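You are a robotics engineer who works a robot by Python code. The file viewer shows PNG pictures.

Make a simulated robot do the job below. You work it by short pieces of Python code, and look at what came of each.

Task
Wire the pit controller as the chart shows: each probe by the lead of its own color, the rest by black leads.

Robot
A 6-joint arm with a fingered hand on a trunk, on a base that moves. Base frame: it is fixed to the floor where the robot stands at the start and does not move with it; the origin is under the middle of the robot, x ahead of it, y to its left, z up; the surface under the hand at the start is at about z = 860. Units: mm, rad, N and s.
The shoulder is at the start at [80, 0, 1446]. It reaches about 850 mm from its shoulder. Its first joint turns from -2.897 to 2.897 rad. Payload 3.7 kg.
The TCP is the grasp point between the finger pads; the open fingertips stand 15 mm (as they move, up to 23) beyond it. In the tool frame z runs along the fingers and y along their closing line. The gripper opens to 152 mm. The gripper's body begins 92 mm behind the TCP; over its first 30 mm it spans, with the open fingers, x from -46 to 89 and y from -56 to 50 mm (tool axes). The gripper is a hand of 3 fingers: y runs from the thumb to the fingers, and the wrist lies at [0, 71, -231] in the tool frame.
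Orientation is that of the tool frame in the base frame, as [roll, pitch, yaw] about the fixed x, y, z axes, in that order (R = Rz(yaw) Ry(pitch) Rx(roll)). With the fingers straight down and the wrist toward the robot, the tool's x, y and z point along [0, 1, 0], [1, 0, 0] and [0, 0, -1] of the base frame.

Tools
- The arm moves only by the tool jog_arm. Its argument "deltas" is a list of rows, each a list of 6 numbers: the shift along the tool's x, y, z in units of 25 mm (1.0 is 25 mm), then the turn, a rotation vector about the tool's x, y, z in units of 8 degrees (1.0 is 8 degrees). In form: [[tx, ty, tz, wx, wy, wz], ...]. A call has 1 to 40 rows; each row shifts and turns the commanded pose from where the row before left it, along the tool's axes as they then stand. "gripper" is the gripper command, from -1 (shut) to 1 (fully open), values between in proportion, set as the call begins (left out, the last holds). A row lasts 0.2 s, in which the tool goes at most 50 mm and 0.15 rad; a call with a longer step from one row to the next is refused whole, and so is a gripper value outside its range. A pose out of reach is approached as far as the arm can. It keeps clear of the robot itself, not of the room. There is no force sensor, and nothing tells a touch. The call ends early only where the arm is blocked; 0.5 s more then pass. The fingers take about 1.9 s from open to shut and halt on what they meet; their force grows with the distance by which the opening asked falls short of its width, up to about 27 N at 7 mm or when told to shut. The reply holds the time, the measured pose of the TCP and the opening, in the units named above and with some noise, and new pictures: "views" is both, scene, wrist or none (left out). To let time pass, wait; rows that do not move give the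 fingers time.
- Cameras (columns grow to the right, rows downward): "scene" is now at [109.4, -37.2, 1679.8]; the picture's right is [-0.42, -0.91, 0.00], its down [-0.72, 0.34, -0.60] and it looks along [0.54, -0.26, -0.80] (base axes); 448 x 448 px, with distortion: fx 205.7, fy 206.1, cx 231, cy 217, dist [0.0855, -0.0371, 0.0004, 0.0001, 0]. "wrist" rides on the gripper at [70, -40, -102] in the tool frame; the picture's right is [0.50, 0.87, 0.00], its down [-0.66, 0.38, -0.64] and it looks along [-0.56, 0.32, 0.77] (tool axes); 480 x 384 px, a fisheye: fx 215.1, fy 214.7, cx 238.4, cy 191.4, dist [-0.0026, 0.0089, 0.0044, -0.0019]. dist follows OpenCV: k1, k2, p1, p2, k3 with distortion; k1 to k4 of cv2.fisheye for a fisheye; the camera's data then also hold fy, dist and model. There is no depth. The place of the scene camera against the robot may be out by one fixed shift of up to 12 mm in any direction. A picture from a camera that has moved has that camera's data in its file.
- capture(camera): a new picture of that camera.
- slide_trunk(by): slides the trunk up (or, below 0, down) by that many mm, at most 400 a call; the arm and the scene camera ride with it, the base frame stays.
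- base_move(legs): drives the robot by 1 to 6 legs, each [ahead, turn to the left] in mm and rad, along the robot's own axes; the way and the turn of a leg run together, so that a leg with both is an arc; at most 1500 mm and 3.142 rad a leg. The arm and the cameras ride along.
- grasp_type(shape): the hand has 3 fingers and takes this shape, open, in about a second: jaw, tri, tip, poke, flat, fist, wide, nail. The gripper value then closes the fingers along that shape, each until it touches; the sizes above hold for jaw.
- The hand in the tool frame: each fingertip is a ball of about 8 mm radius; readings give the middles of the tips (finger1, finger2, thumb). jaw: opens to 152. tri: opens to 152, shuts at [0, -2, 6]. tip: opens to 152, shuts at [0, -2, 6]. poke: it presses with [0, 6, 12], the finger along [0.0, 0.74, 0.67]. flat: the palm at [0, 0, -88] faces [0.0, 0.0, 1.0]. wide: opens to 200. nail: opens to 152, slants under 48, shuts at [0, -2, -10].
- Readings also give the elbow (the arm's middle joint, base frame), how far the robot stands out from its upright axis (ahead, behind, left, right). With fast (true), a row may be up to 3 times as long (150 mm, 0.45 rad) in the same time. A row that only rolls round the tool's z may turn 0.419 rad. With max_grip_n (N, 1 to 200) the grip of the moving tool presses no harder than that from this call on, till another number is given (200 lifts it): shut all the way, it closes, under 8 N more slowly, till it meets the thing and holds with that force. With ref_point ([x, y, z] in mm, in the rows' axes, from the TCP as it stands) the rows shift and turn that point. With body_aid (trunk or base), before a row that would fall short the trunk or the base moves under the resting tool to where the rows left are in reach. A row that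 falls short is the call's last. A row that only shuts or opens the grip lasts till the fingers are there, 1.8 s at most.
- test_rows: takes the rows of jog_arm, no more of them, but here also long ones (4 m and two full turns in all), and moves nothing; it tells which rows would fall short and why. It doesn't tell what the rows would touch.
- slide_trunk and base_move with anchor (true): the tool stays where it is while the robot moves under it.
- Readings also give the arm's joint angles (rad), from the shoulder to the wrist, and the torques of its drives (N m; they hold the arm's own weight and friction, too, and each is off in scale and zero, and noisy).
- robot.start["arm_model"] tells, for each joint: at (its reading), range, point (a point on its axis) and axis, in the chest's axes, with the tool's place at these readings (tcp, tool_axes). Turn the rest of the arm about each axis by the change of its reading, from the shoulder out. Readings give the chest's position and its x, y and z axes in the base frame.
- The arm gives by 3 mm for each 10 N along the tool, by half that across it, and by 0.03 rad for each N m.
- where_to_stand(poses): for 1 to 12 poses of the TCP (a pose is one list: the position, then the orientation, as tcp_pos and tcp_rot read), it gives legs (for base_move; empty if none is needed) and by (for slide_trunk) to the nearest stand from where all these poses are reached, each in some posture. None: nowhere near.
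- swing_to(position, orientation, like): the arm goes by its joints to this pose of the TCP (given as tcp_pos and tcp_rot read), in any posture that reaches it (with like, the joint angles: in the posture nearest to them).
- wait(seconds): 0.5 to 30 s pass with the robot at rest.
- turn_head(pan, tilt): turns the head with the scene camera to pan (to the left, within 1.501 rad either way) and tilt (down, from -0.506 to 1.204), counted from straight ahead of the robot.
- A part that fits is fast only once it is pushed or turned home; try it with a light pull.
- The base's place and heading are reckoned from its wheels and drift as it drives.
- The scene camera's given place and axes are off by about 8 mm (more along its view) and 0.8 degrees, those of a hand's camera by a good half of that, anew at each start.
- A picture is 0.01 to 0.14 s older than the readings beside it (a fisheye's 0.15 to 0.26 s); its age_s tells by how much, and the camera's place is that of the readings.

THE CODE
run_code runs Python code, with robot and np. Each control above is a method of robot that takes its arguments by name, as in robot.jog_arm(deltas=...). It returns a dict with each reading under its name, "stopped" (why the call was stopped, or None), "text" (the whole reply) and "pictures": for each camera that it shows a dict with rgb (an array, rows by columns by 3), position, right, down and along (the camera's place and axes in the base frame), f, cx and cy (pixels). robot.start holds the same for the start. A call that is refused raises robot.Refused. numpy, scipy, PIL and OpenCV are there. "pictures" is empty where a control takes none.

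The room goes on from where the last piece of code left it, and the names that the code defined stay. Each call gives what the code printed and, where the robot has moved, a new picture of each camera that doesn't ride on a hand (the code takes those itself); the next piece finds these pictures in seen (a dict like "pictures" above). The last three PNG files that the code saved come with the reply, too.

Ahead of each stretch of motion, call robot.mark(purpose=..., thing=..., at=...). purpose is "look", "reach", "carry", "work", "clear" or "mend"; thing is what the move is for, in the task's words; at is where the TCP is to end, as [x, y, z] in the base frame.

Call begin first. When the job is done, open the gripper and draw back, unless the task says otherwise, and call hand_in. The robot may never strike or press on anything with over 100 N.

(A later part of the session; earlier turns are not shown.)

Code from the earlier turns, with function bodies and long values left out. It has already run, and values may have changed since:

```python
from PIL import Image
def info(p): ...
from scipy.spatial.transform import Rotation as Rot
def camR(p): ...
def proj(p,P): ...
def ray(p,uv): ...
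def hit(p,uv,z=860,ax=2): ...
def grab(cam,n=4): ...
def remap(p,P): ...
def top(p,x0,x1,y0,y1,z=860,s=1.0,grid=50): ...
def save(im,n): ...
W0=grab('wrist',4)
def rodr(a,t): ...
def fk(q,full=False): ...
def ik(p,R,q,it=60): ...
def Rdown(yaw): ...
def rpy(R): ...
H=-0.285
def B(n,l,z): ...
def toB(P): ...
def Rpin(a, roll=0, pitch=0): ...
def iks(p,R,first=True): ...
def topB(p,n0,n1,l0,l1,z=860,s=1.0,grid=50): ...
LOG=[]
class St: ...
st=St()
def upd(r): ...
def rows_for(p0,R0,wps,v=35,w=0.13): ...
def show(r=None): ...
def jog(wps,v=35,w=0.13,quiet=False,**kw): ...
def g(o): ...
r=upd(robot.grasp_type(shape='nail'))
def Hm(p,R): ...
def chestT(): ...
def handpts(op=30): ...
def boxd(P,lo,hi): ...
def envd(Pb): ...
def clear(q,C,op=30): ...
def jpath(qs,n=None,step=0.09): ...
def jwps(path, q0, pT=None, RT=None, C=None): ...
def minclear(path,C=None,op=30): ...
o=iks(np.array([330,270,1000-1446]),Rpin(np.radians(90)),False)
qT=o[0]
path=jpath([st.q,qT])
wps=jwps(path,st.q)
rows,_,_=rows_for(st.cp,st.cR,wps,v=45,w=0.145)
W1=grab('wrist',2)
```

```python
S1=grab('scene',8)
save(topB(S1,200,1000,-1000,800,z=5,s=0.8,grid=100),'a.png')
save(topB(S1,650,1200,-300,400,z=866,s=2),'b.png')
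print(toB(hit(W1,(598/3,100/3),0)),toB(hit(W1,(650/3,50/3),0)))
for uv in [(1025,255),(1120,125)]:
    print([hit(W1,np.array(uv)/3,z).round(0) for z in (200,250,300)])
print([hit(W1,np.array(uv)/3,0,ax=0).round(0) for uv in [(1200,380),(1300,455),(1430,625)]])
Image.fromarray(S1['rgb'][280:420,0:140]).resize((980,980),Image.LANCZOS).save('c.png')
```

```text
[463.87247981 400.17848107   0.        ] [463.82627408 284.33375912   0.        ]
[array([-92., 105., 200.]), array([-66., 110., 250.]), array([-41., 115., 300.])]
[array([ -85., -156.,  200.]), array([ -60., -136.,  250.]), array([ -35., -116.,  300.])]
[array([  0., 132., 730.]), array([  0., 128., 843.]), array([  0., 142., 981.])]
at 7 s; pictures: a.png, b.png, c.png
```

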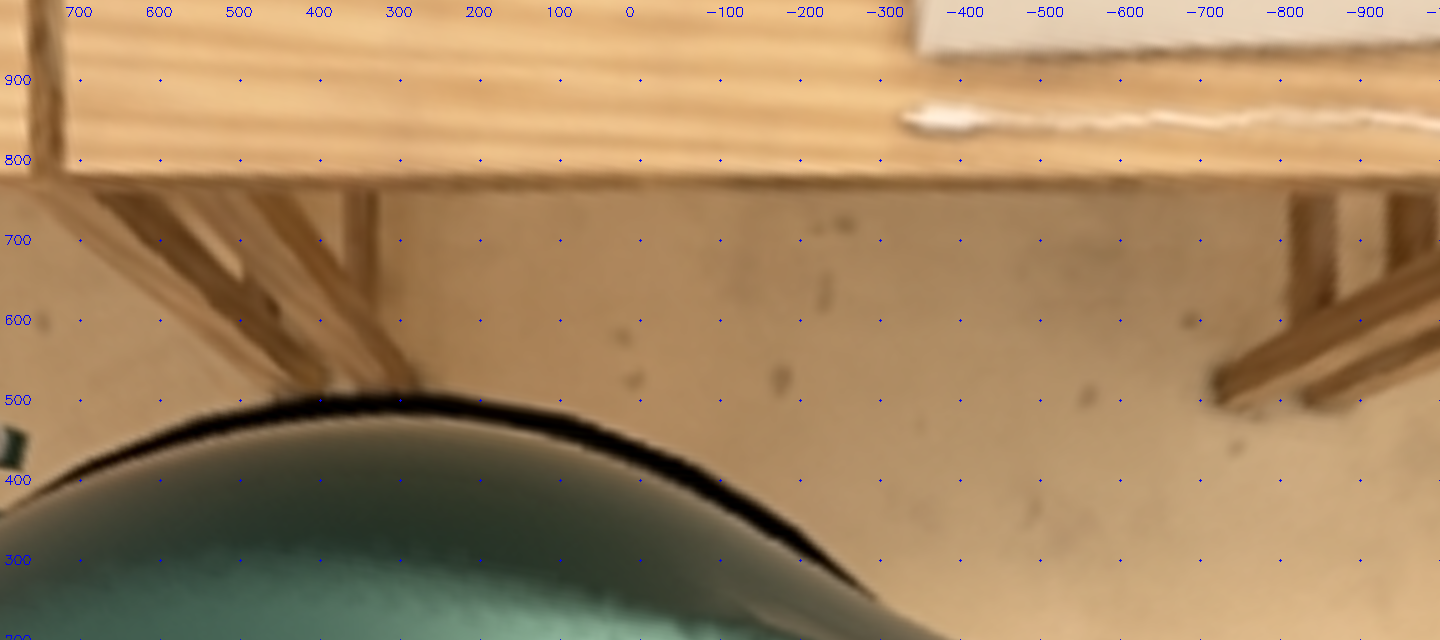

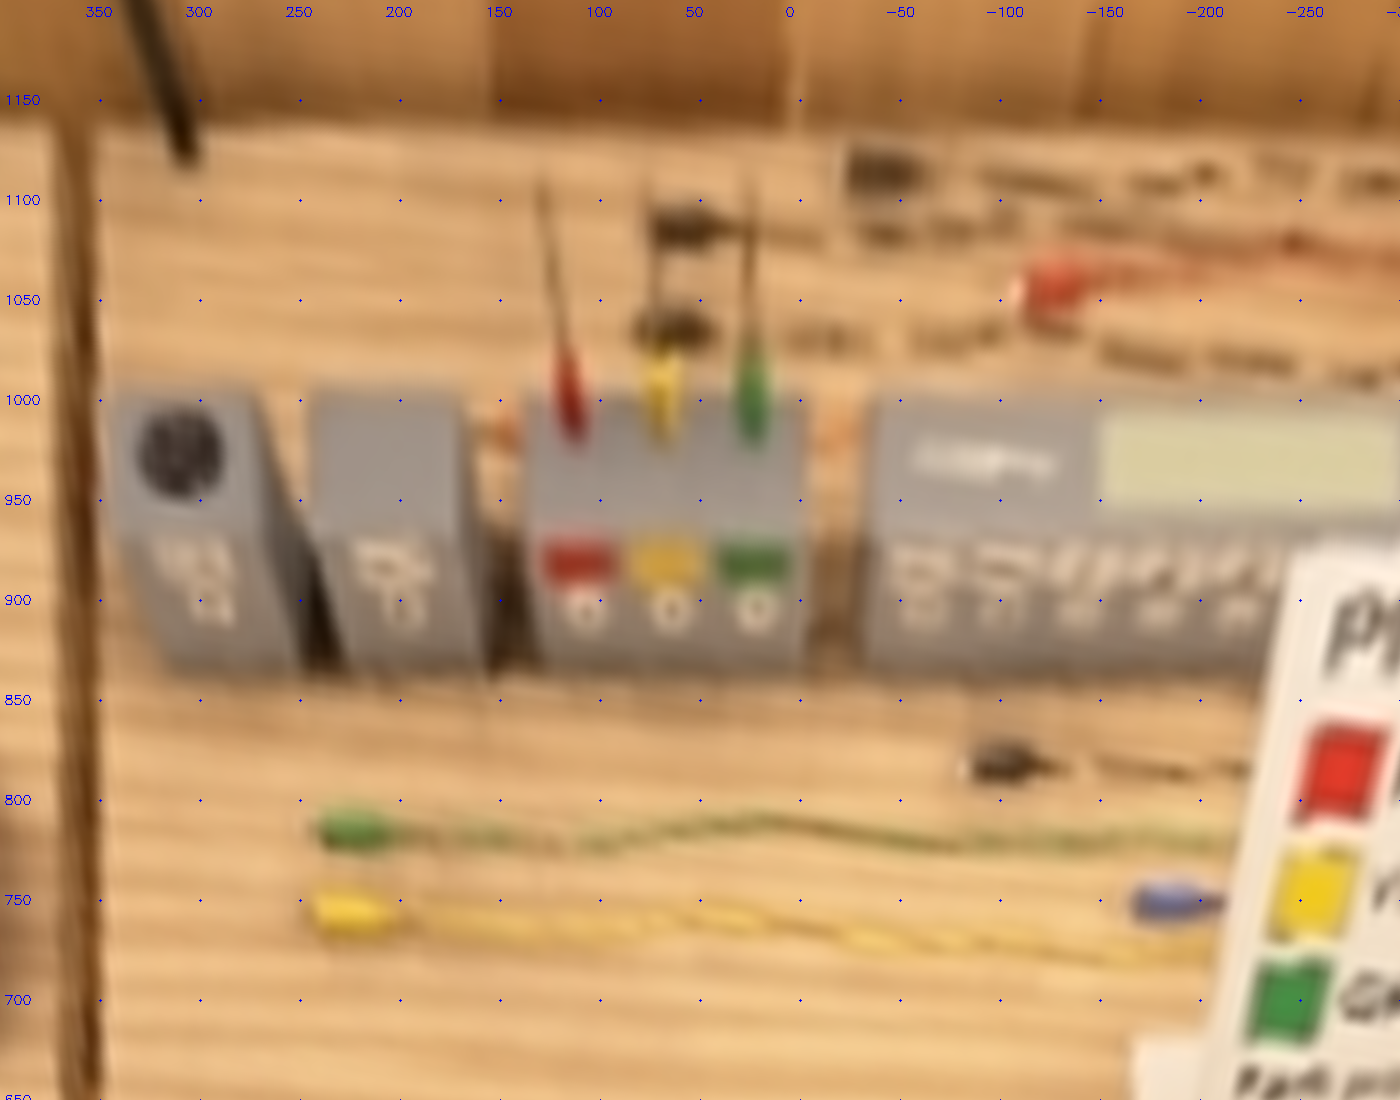

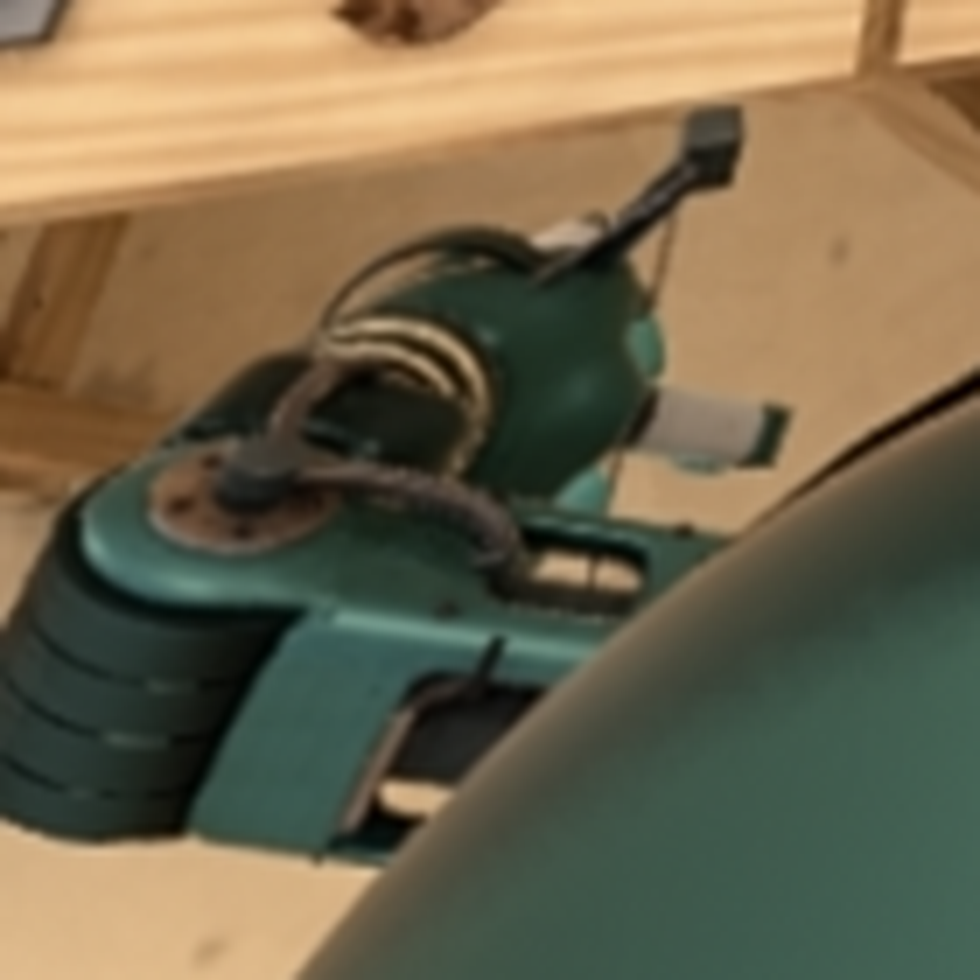

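```python
def resync():
    st.cp=st.p.copy(); st.cR=st.R.copy()
def basemove(legs,**kw):
    C0=chestT(); rel=np.linalg.inv(C0)@Hm(st.cp,st.cR)
    r=upd(robot.base_move(legs=legs,**kw))
    if not kw.get('anchor'):
        T=chestT()@rel; st.cp=T[:3,3]; st.cR=Rot.from_matrix(T[:3,:3]).as_matrix()
    else: resync()
    show(); print(r['robot x, y, heading'],np.arctan2(st.cax[1,0],st.cax[0,0])); return r
robot.mark(purpose='reach',thing='green lead',at=list(B(750,190,1000)))
t=0.376; L=427.6*(t/2)/np.sin(t/2)
r=basemove([[0,-0.661],[L,t]])
W2=grab('wrist',4); S2=grab('scene',4)
Image.fromarray(W2['rgb']).resize((1440,1152),Image.LANCZOS).save('b.png')
save(topB(S2,400,1200,-900,450,z=866,s=1.15),'a.png')
```

```text
t 11.6 stop None tcpB [ 755.9  178.7 1000.7] err [-0.5  0.5  1.3] rerr [-0.01 -0.19 -0.1 ] open 27.4 
 tips [[19.2, 11.3, -10.1], [-18.3, 11.4, -10.1], [0.1, -22.3, -10.7]] q [-0.986, 0.154, 0.0, 2.009, -0.571, -1.702, -2.368] chest [ 422.  -87. 1445.]
[379.9, -201.3, -0.303] -0.2984107053744006
at 12 s; pictures: scene, b.png, a.png
```

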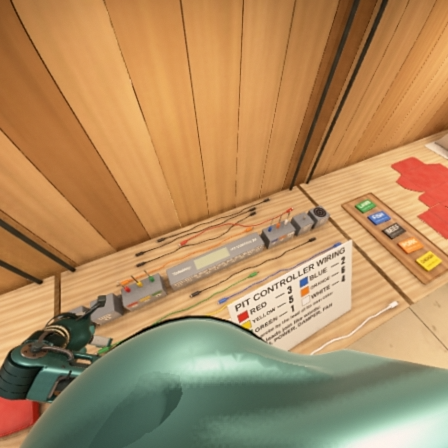

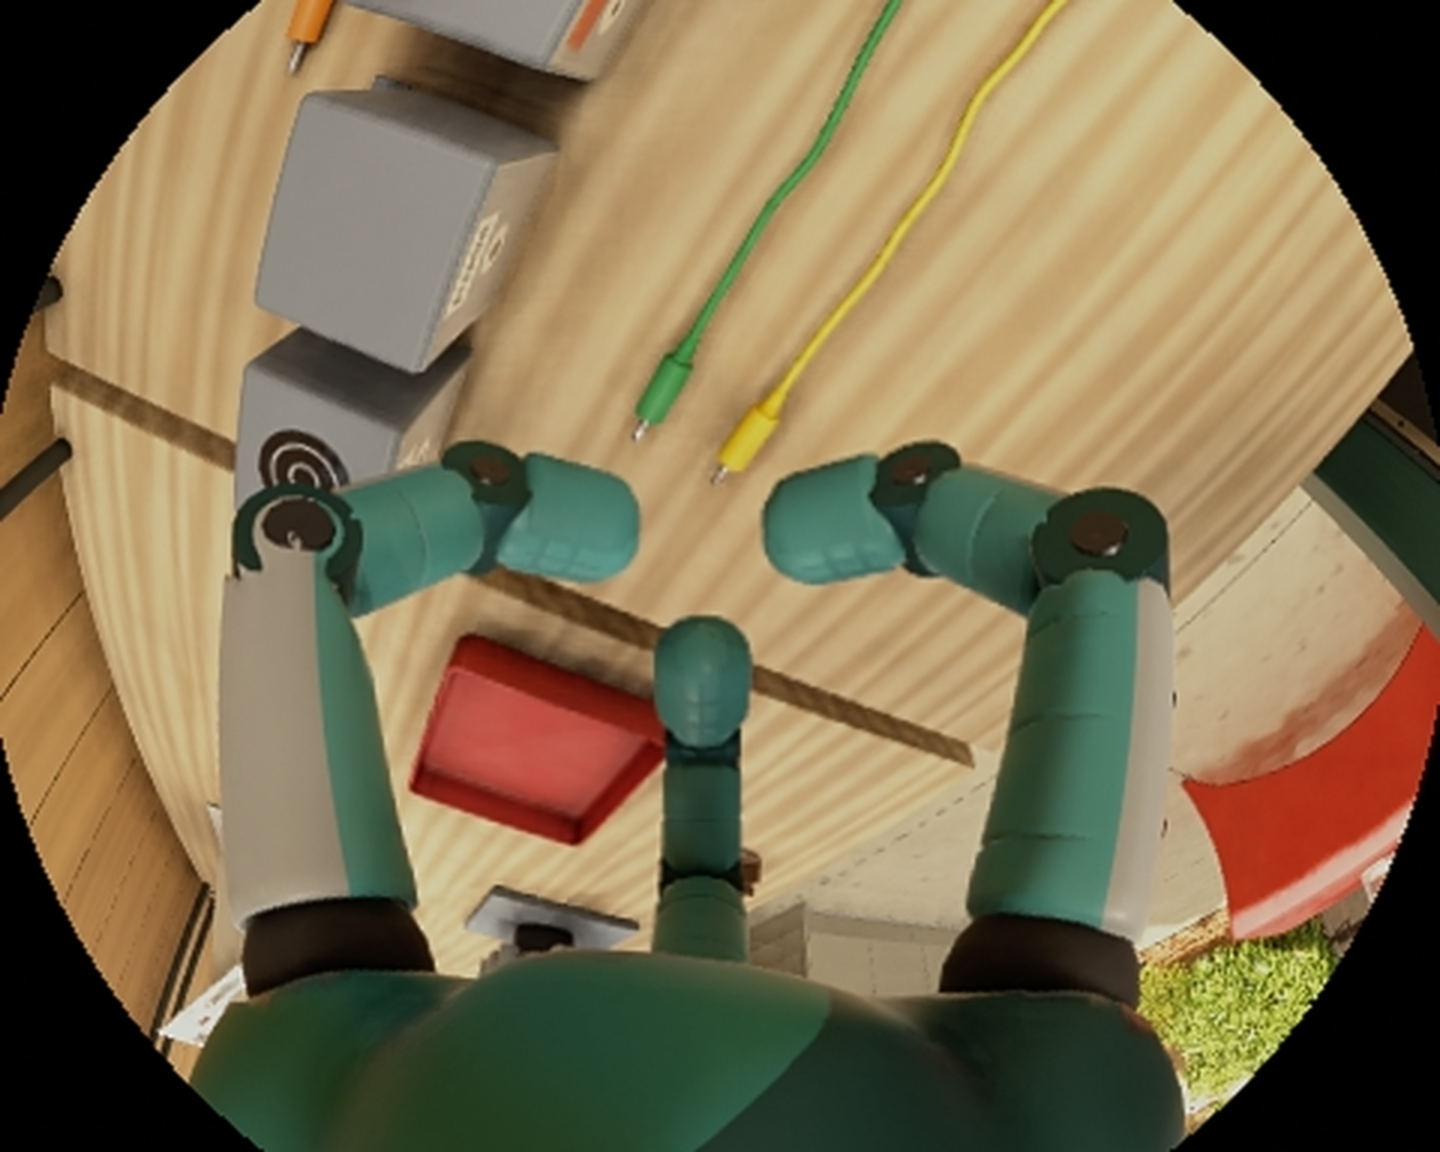

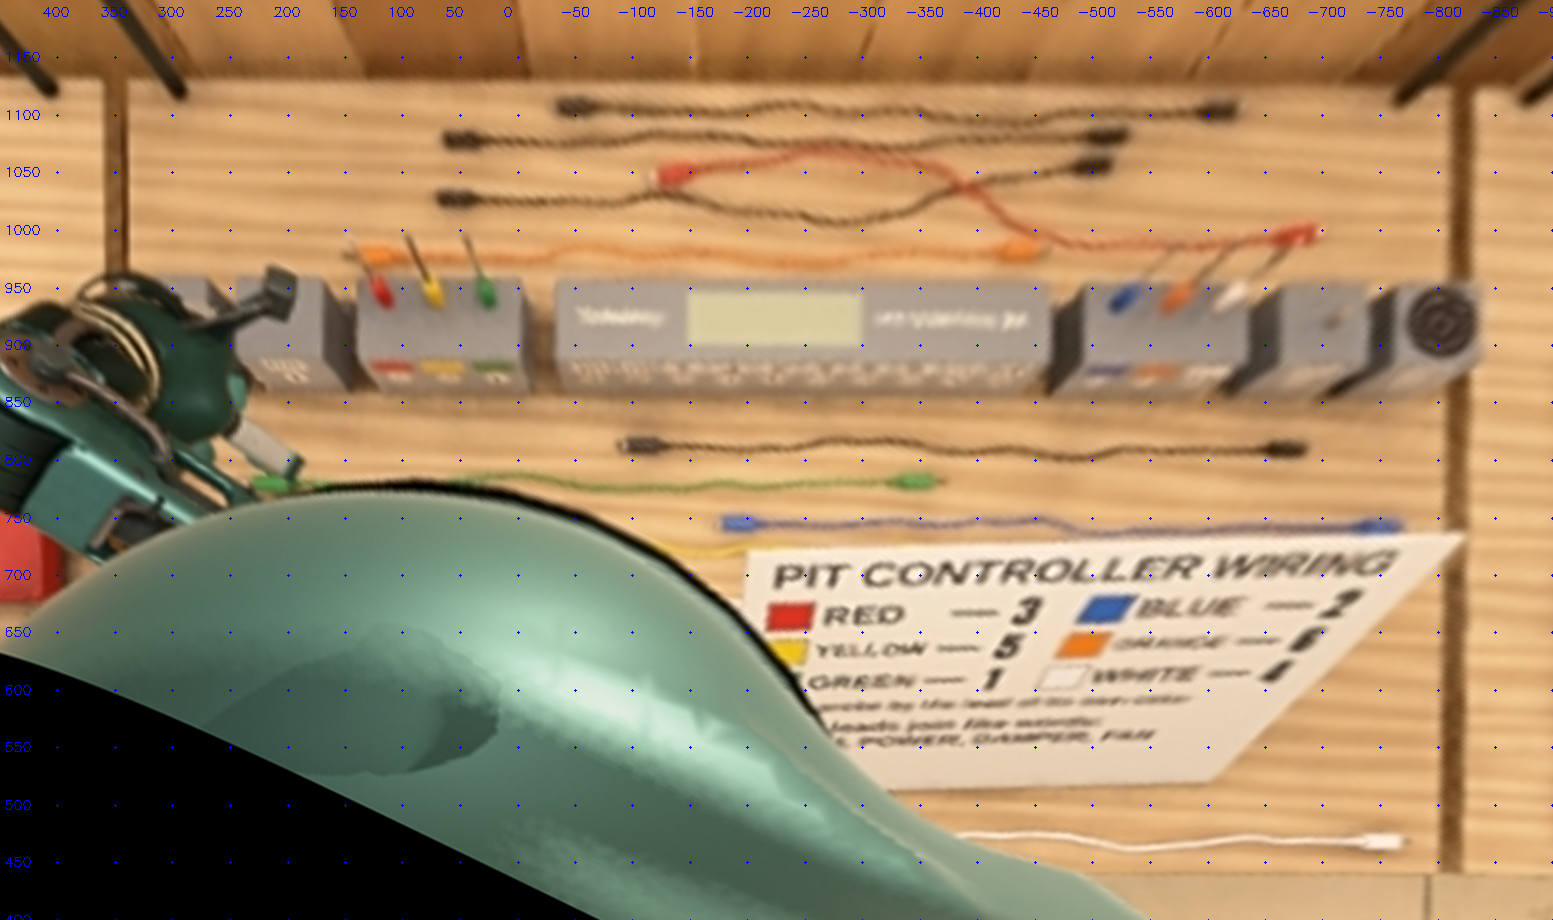

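```python
save(topB(W2,700,820,160,280,z=867,s=9,grid=10),'a.png')
save(topB(W2,400,1200,-100,450,z=860,s=1.5),'b.png')
print(info(W2))
ims=[robot.capture(camera='wrist')['pictures']['wrist'] for i in range(3)]
print([i['position'] for i in ims], np.std([i['rgb'].astype(float) for i in ims],0).mean())
```

```text
{'position': array([ 792.9, -117.7, 1104.2]), 'right': array([-0.9748, -0.223 , -0.0041]), 'down': array([-0.1734,  0.7462,  0.6427]), 'along': array([-0.1402,  0.6272, -0.766 ]), 'f': 215.1, 'cx': 238.4, 'cy': 191.4, 'fy': 214.7, 'dist': array([-0.0026,  0.0089,  0.0044, -0.0019]), 'model': 'fisheye', 'age_s': 0.221}
[array([ 792.9, -117.7, 1104.2]), array([ 792.9, -117.7, 1104.2]), array([ 792.9, -117.7, 1104.2])] 2.996448032383273
at 12 s; pictures: a.png, b.png
```

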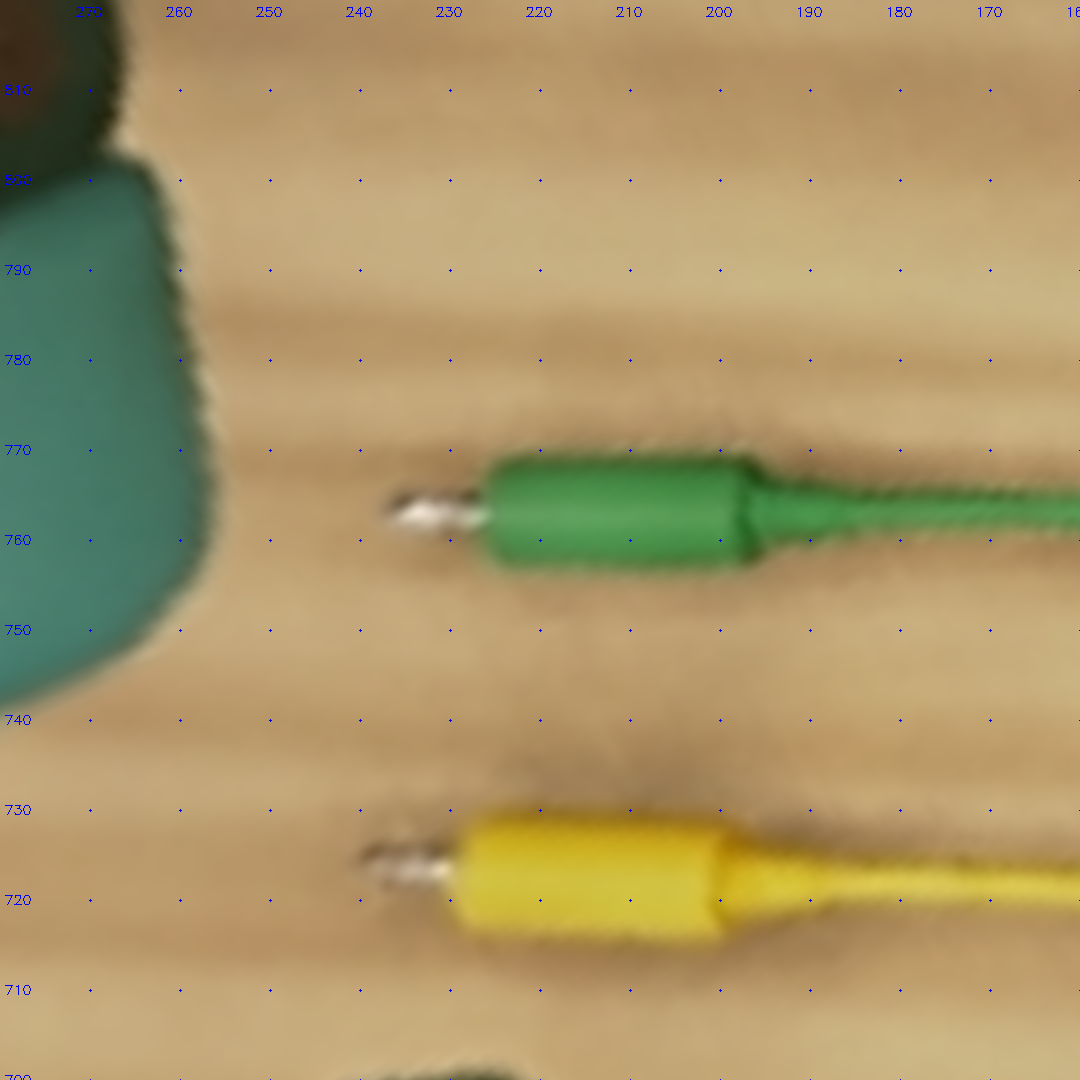

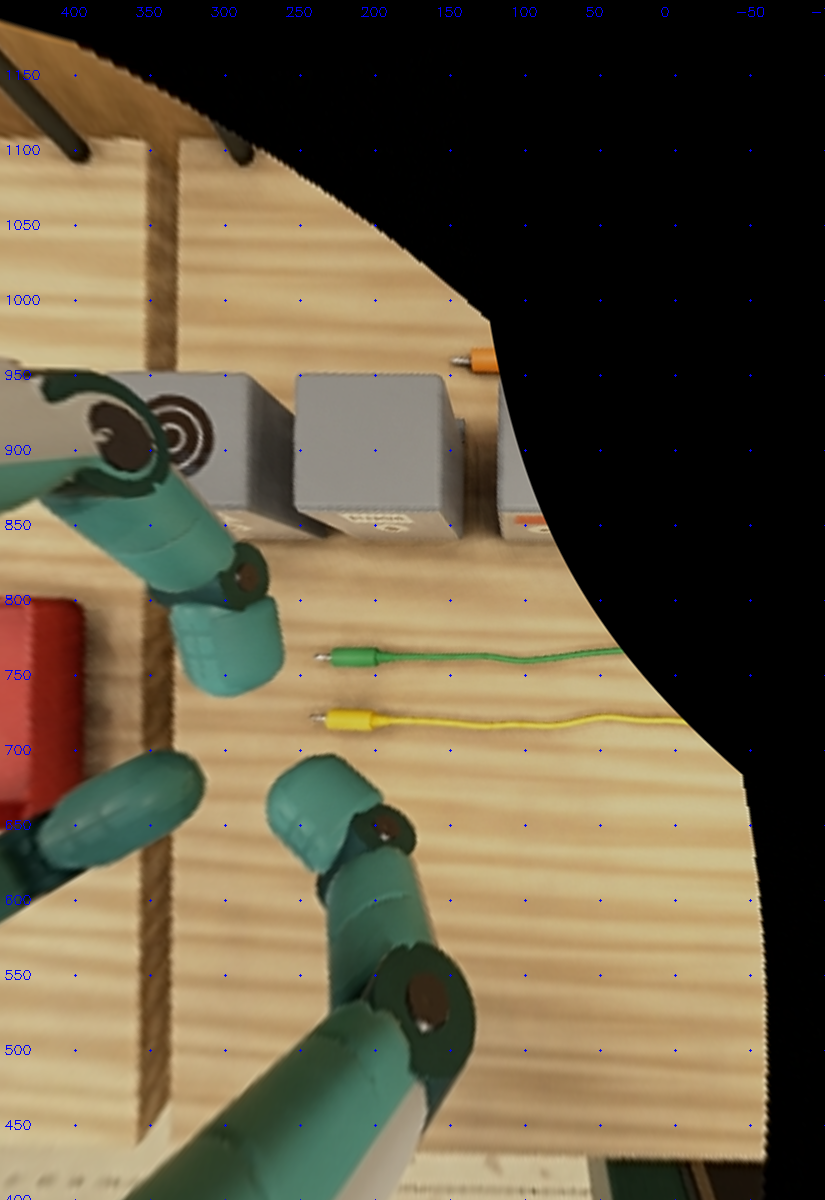

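```python
CT=dict(W2); CT['position']=np.array([70.,-40,-102]); 
rr=np.array([0.5,0.8660254,0]); al=np.array([-0.866025*np.sin(np.radians(40)),0.5*np.sin(np.radians(40)),np.cos(np.radians(40))])
CT['right']=rr; CT['along']=al; CT['down']=np.cross(al,rr); print(CT['down'],al)
for nm,uvs in dict(open=[(248,522),(297,383)],nail=[(298,523),(488,470)]).items():
    print(nm,[hit(CT,np.array(uv)/3-1/3,9,ax=0).round(1) for uv in uvs])
print(proj(CT,st.tips)*3+1, proj(CT,np.array(robot.start['fingertips']))*3+1)
print([hit(CT,np.array(uv)/3,0,ax=0).round(1) for uv in [(330,900),(340,960)]])
```

```text
[-0.66341395  0.38302222 -0.64278738] [-0.55667014  0.3213938   0.76604444]
open [array([  9. , -71.8, -47.7]), array([  9. , -82.8, -16.3])]
nail [array([  9. , -66. , -44.2]), array([  9. , -46.5, -17. ])]
[[821.76667415 543.51379067]
 [717.91341122 665.45746146]
 [606.8097669  544.40298036]] [[1092.69313935  369.4026693 ]
 [ 710.54829181  764.13224055]
 [ 342.17765628  371.68636497]]
[array([  0. , -44.5, -83.7]), array([  0. , -41.9, -89.6])]
at 12 s; pictures: none, as the robot has not moved
```

```python
def RB(pinh,roll=0,pitch=0): return Rpin(np.radians(pinh)+H,np.radians(roll),np.radians(pitch))
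def view(p,n='b.png',box=None,s=3):
    im=p['rgb'] if box is None else p['rgb'][box[1]:box[3],box[0]:box[2]]
    Image.fromarray(im).resize((im.shape[1]*s,im.shape[0]*s),Image.BICUBIC).save(n)
robot.mark(purpose='reach',thing='green lead',at=list(B(750,190,965)))
r=upd(robot.grasp_type(shape='tip'))
jog([(B(750,190,965),RB(90),4)],gripper=g(24))
W3=grab('wrist',4); view(W3)
```

```text
t 15.1 stop None tcpB [748.9 192.7 965.7] err [-1.1  2.7  0.7] rerr [-0.05  0.04  0.22] open 24.1 
 tips [[8.4, 4.8, 1.9], [-8.7, 5.0, 1.0], [-0.4, -16.2, 3.4]] q [-1.025, 0.133, 0.0, 1.899, -0.576, -1.602, -2.283] chest [ 424.  -86. 1446.]
at 15 s; pictures: scene, b.png
```

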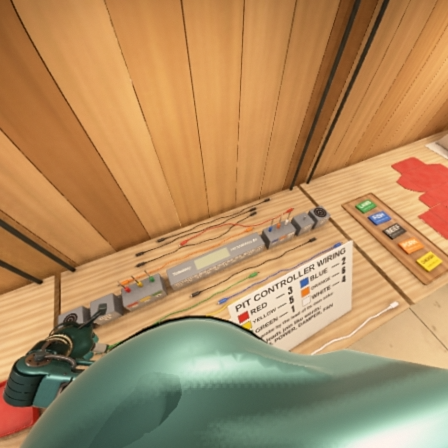

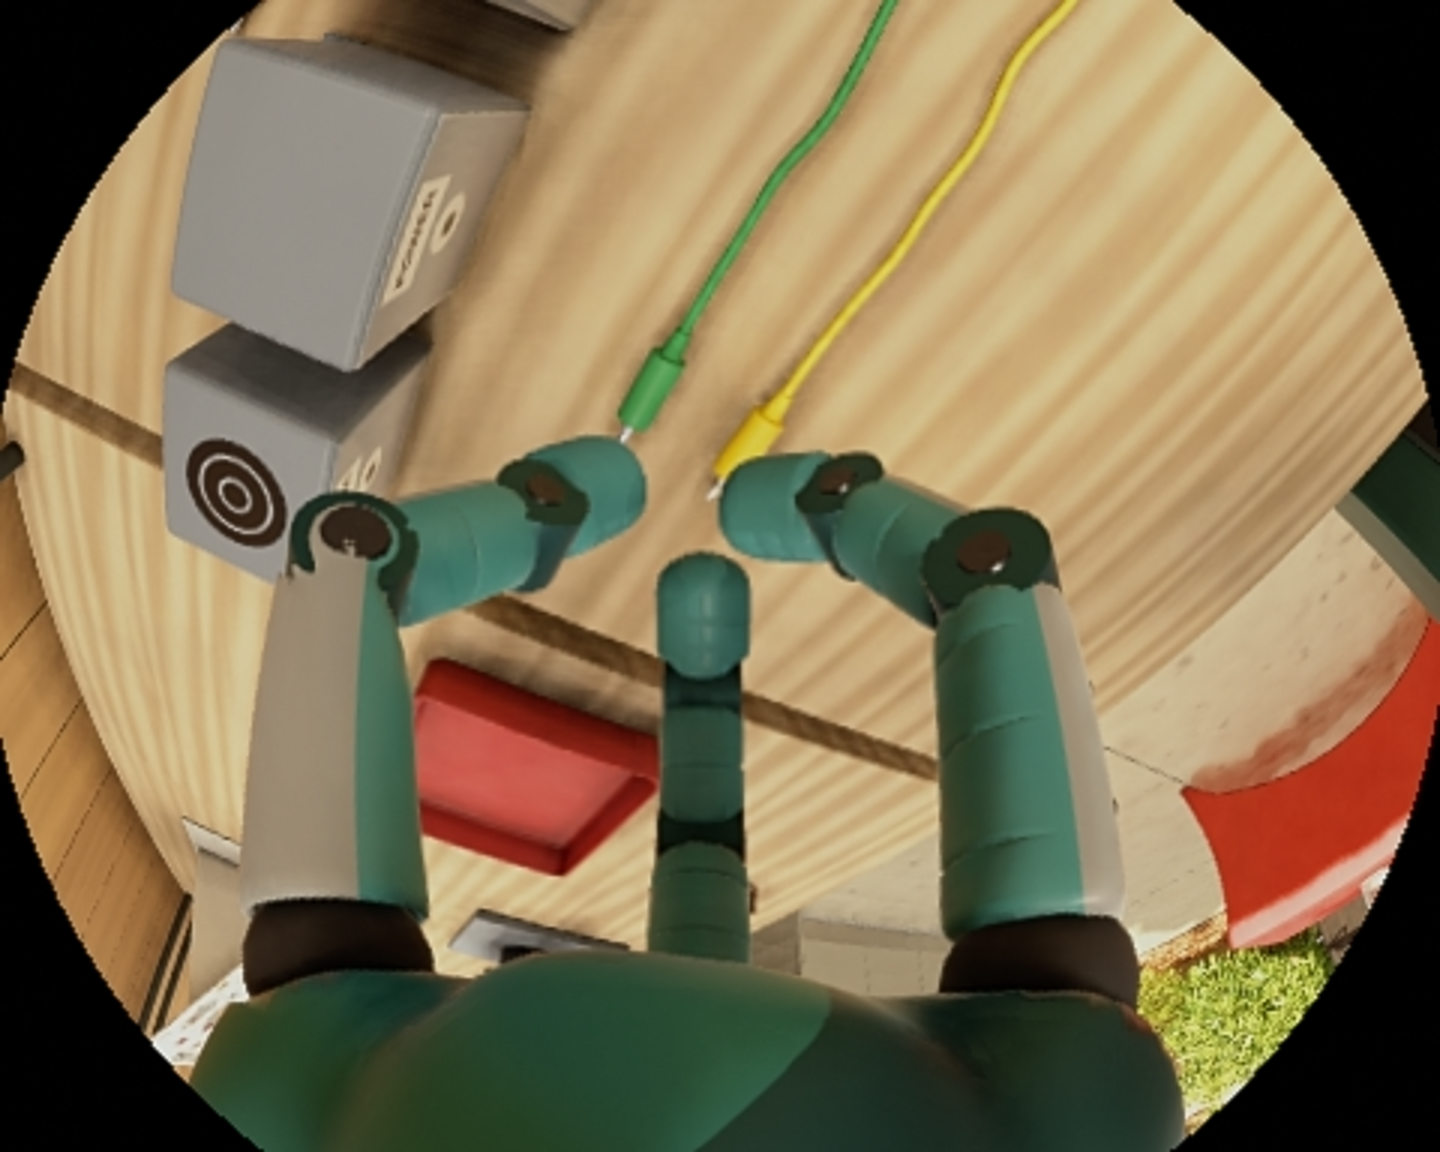

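```python
r=upd(robot.wait(seconds=0.5)); show()
print(proj(CT,st.tips)*3+1)
W4=grab('wrist',4); view(W4,box=(90,110,390,330),s=5)
for nm,uvs in dict(thumb=[(355,530),(542,488)]).items():
    print(nm,[hit(CT,(np.array(uv)+[13,10])/3-1/3,9,ax=0).round(1) for uv in uvs])
```

```text
t 15.6 stop None tcpB [748.9 192.6 965.8] err [-1.1  2.6  0.8] rerr [-0.05  0.04  0.22] open 23.6 
 tips [[16.8, 9.9, 5.8], [-15.9, 10.1, 6.3], [0.1, -19.7, 5.4]] q [-1.023, 0.131, 0.0, 1.899, -0.574, -1.602, -2.283] chest [ 424.  -86. 1446.]
[[798.97556432 501.17446093]
 [718.12241572 603.95942816]
 [629.3600425  500.90876892]]
thumb [array([  9. , -56.5, -41.8]), array([  9. , -34.7, -16.5])]
at 16 s; pictures: scene, b.png
```

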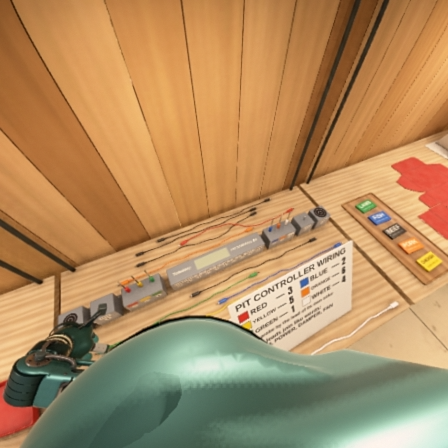

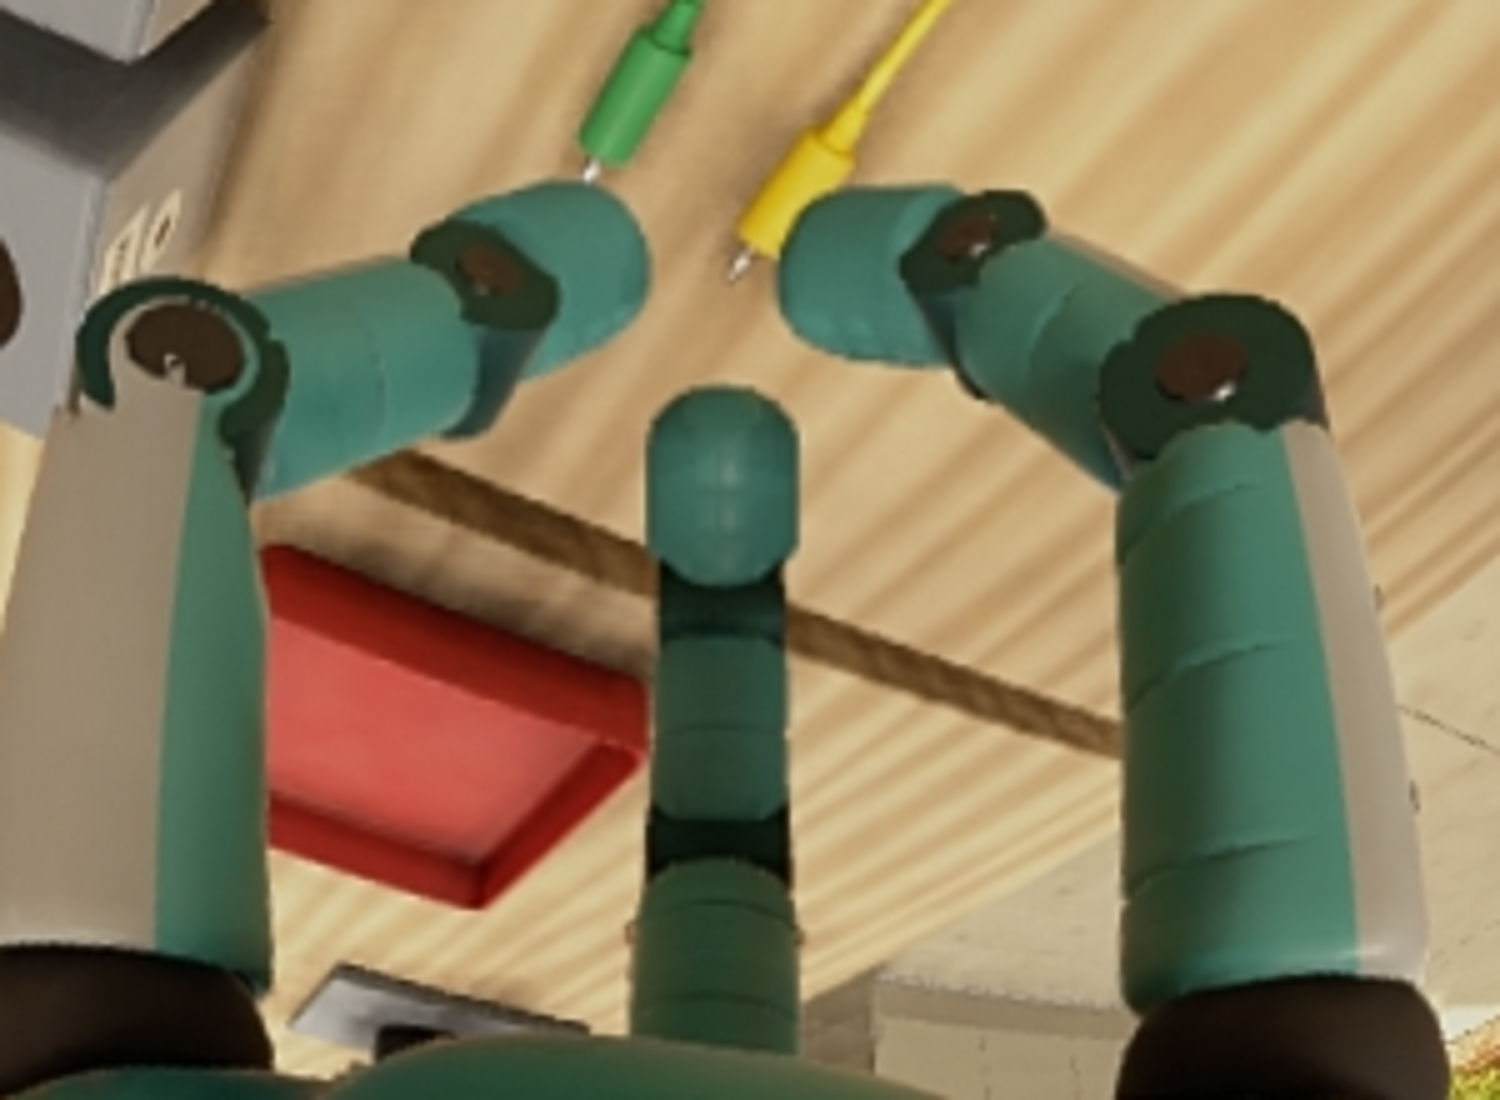

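```python
W4=grab('wrist',6); view(W4,box=(90,110,390,330),s=5)
r=robot.capture(camera='wrist'); print(r['text'], r['taken'])
```

```text
taken
at 16 s; pictures: b.png
```

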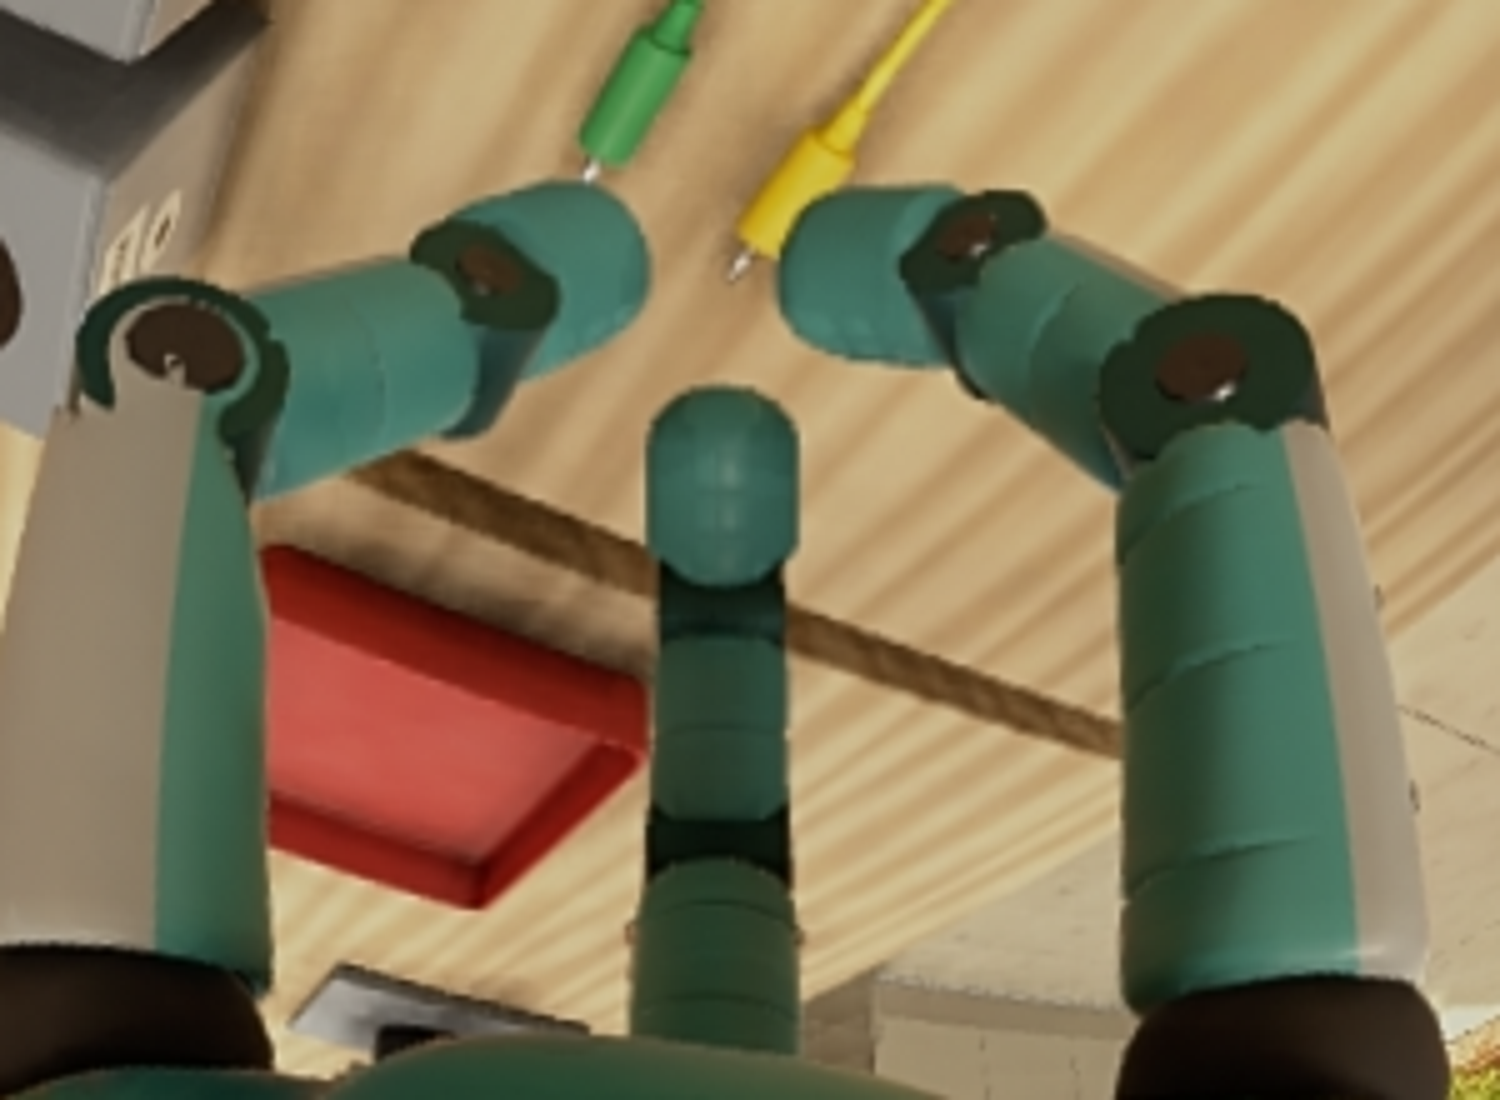

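```python
view(W0,'a.png',box=(60,80,420,300),s=4)
view(W1,'c.png',box=(160,130,320,260),s=8)
def c5(u,v): return np.array([(u+.5)/5-.5+90,(v+.5)/5-.5+110])
off=np.array([13,10])/3
def mir(uv): return np.array([2*238.4-uv[0],uv[1]])
print('thumb',[hit(CT,c5(*uv)+off,9,ax=0).round(1) for uv in [(185,348),(485,265)]])
print('f1',[hit(CT,mir(c5(*uv)+off),9,ax=0).round(1) for uv in [(1205,368),(965,235)]])
```

```text
thumb [array([  9. , -52.9, -41.4]), array([  9. , -31.7, -14.6])]
f1 [array([  9. , -48.2, -41. ]), array([  9. , -33.2, -10.1])]
at 16 s; pictures: a.png, c.png
```

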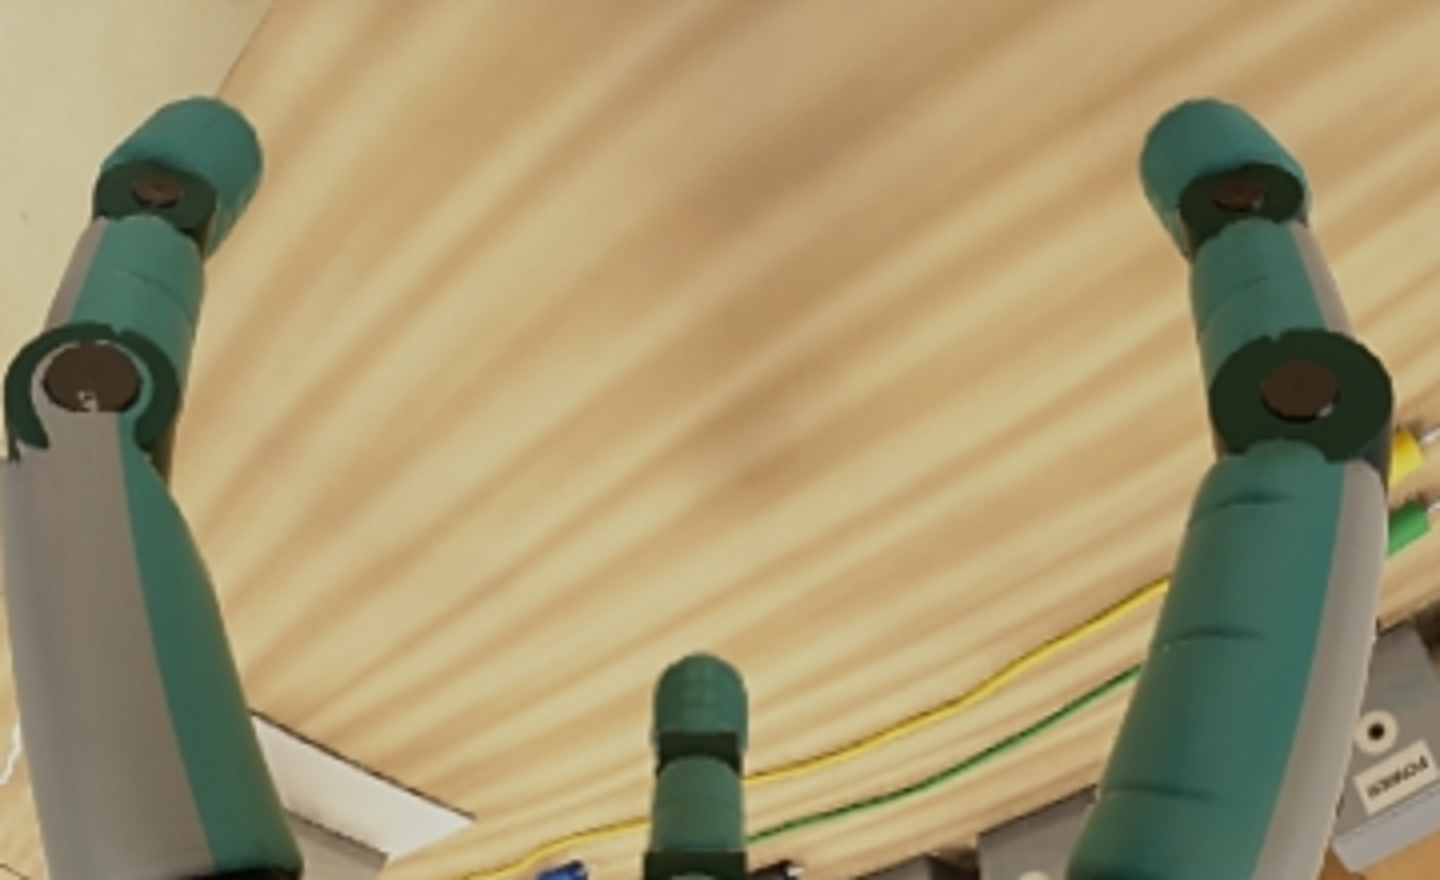

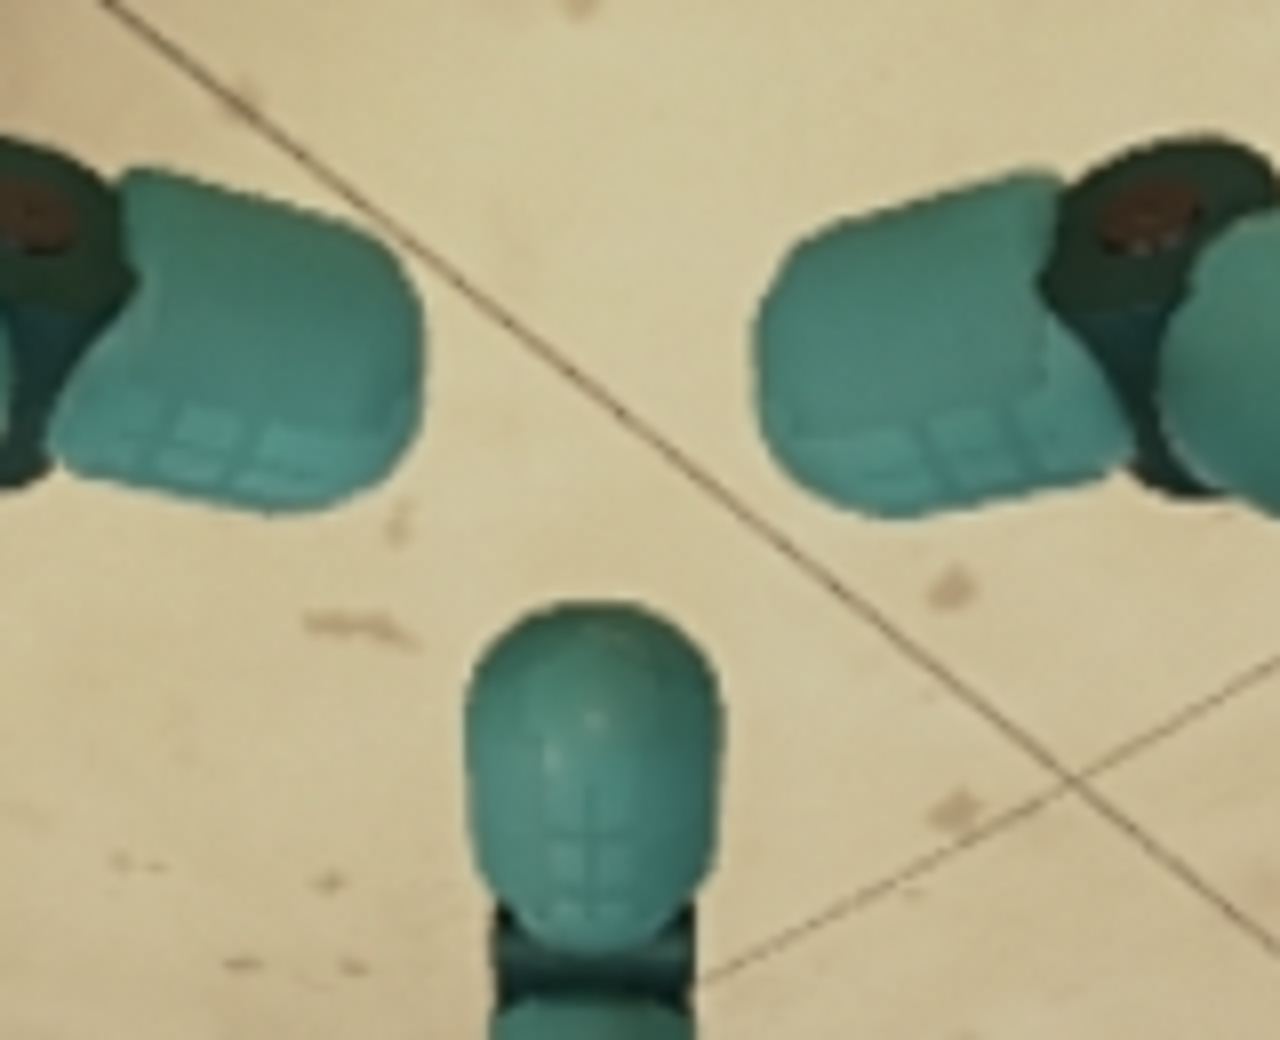

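```python
from scipy.optimize import least_squares
CT0=dict(CT); 
def camT(x):
    c=dict(CT0); c['position']=CT0['position']+x[:3]; R=Rot.from_rotvec(x[3:6]).as_matrix()
    for k in('right','down','along'): c[k]=R@CT0[k]
    return c
def ca(u,v): return np.array([(u+.5)/4-.5+60,(v+.5)/4-.5+80])
def cc(u,v): return np.array([(u+.5)/8-.5+160,(v+.5)/8-.5+130])
def c3(u,v): return np.array([(u+.5)/3-.5,(v+.5)/3-.5])
def tip(rho,z,i): az=np.radians([30,150,270][i]); return np.array([rho*np.cos(az),rho*np.sin(az),z])
TIPOBS=[(tip(84.4,5.8,2),ca(203,158)),(tip(84.4,5.8,0),ca(1201,160)),(tip(84.4,5.8,1),ca(700,700)),
        (tip(22,-10.3,2),cc(283,362)),(tip(22,-10.3,0),cc(897,366)),(tip(22,-10.3,1),cc(595,730)),(tip(19.5,5.8,1),c5(722,461))]
PAIRS=[(ca(92,377),ca(1299,389)),(ca(157,189),ca(1238,193)),(c3(298,523),c3(1100,534)),(cc(25,215),cc(1148,217))]
m_=np.array([0.5,0.8660254,0])
def res_tip(x):
    c=camT(x); r=[]
    for P,uv in TIPOBS: r+=list((proj(c,P)-uv)/0.7)
    for a,b in PAIRS:
        ra=ray(c,a); rb=ray(c,b); pa=c['position']; pb=pa-2*(pa@m_)*m_; rb=rb-2*(rb@m_)*m_
        P=hit(c,a,9,ax=0); Pm=P-2*(P@m_)*m_
        r+=list((proj(c,Pm)-b)/0.8)
    return np.r_[r,x[:3]/3,x[3:6]/0.006]
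s=least_squares(res_tip,np.zeros(6)); print(s.x.round(4),s.fun.round(1)); print(np.sqrt(np.diag(np.linalg.inv(s.jac.T@s.jac))).round(4))
XC=s.x.copy()
def wcam(p,tp,tR,x=None):
    c=camT(XC if x is None else x); o=dict(p); o['position']=tp+tR@c['position']
    for k in('right','down','along'): o[k]=tR@c[k]
    return o
def pose_from_cam(p):
    Rc=np.array([p['right'],p['down'],p['along']]).T; Rc=Rot.from_matrix(Rc).as_matrix(); R=Rc@camR(CT0); return p['position']-R@CT0['position'],R
for W in (W2,W3,W4):
    tp,tR=pose_from_cam(W); print(toB(tp).round(1),rpy(tR).round(4))
print([ (l['tcp_pos'],l['tcp_rot']) for l in LOG[-4:]])
```

```text
[-2.7767  4.1712 -0.6319  0.0114  0.0105 -0.0083] [-1.4 -1.2  1.6 -0.  -0.1 -0.4  3.6  2.2 -3.4  2.4 -0.4 -1.4  0.2 -2.8
 -1.4 -0.8  0.9  0.4  0.1 -2.   0.6  0.9 -0.9  1.4 -0.2  1.9  1.7 -1.4]
[0.5171 0.4499 0.4896 0.0035 0.0041 0.0021]
[ 755.3  180.7 1002.2] [-3.1380e+00  2.0000e-03 -1.8695e+00]
[749.5 192.1 966.6] [-3.1414  0.     -1.852 ]
[749.6 192.  966.6] [-3.1414e+00  5.0000e-04 -1.8519e+00]
[([775.7, -41.0, 1000.7], [-3.137, 0.001, -1.871]), ([775.9, -40.6, 1000.5], [-3.139, 0.0, -1.871]), ([772.9, -25.6, 965.7], [-3.142, -0.001, -1.852]), ([772.8, -25.7, 965.8], [-3.142, -0.001, -1.852])]
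at 16 s; pictures: none, as the robot has not moved
```

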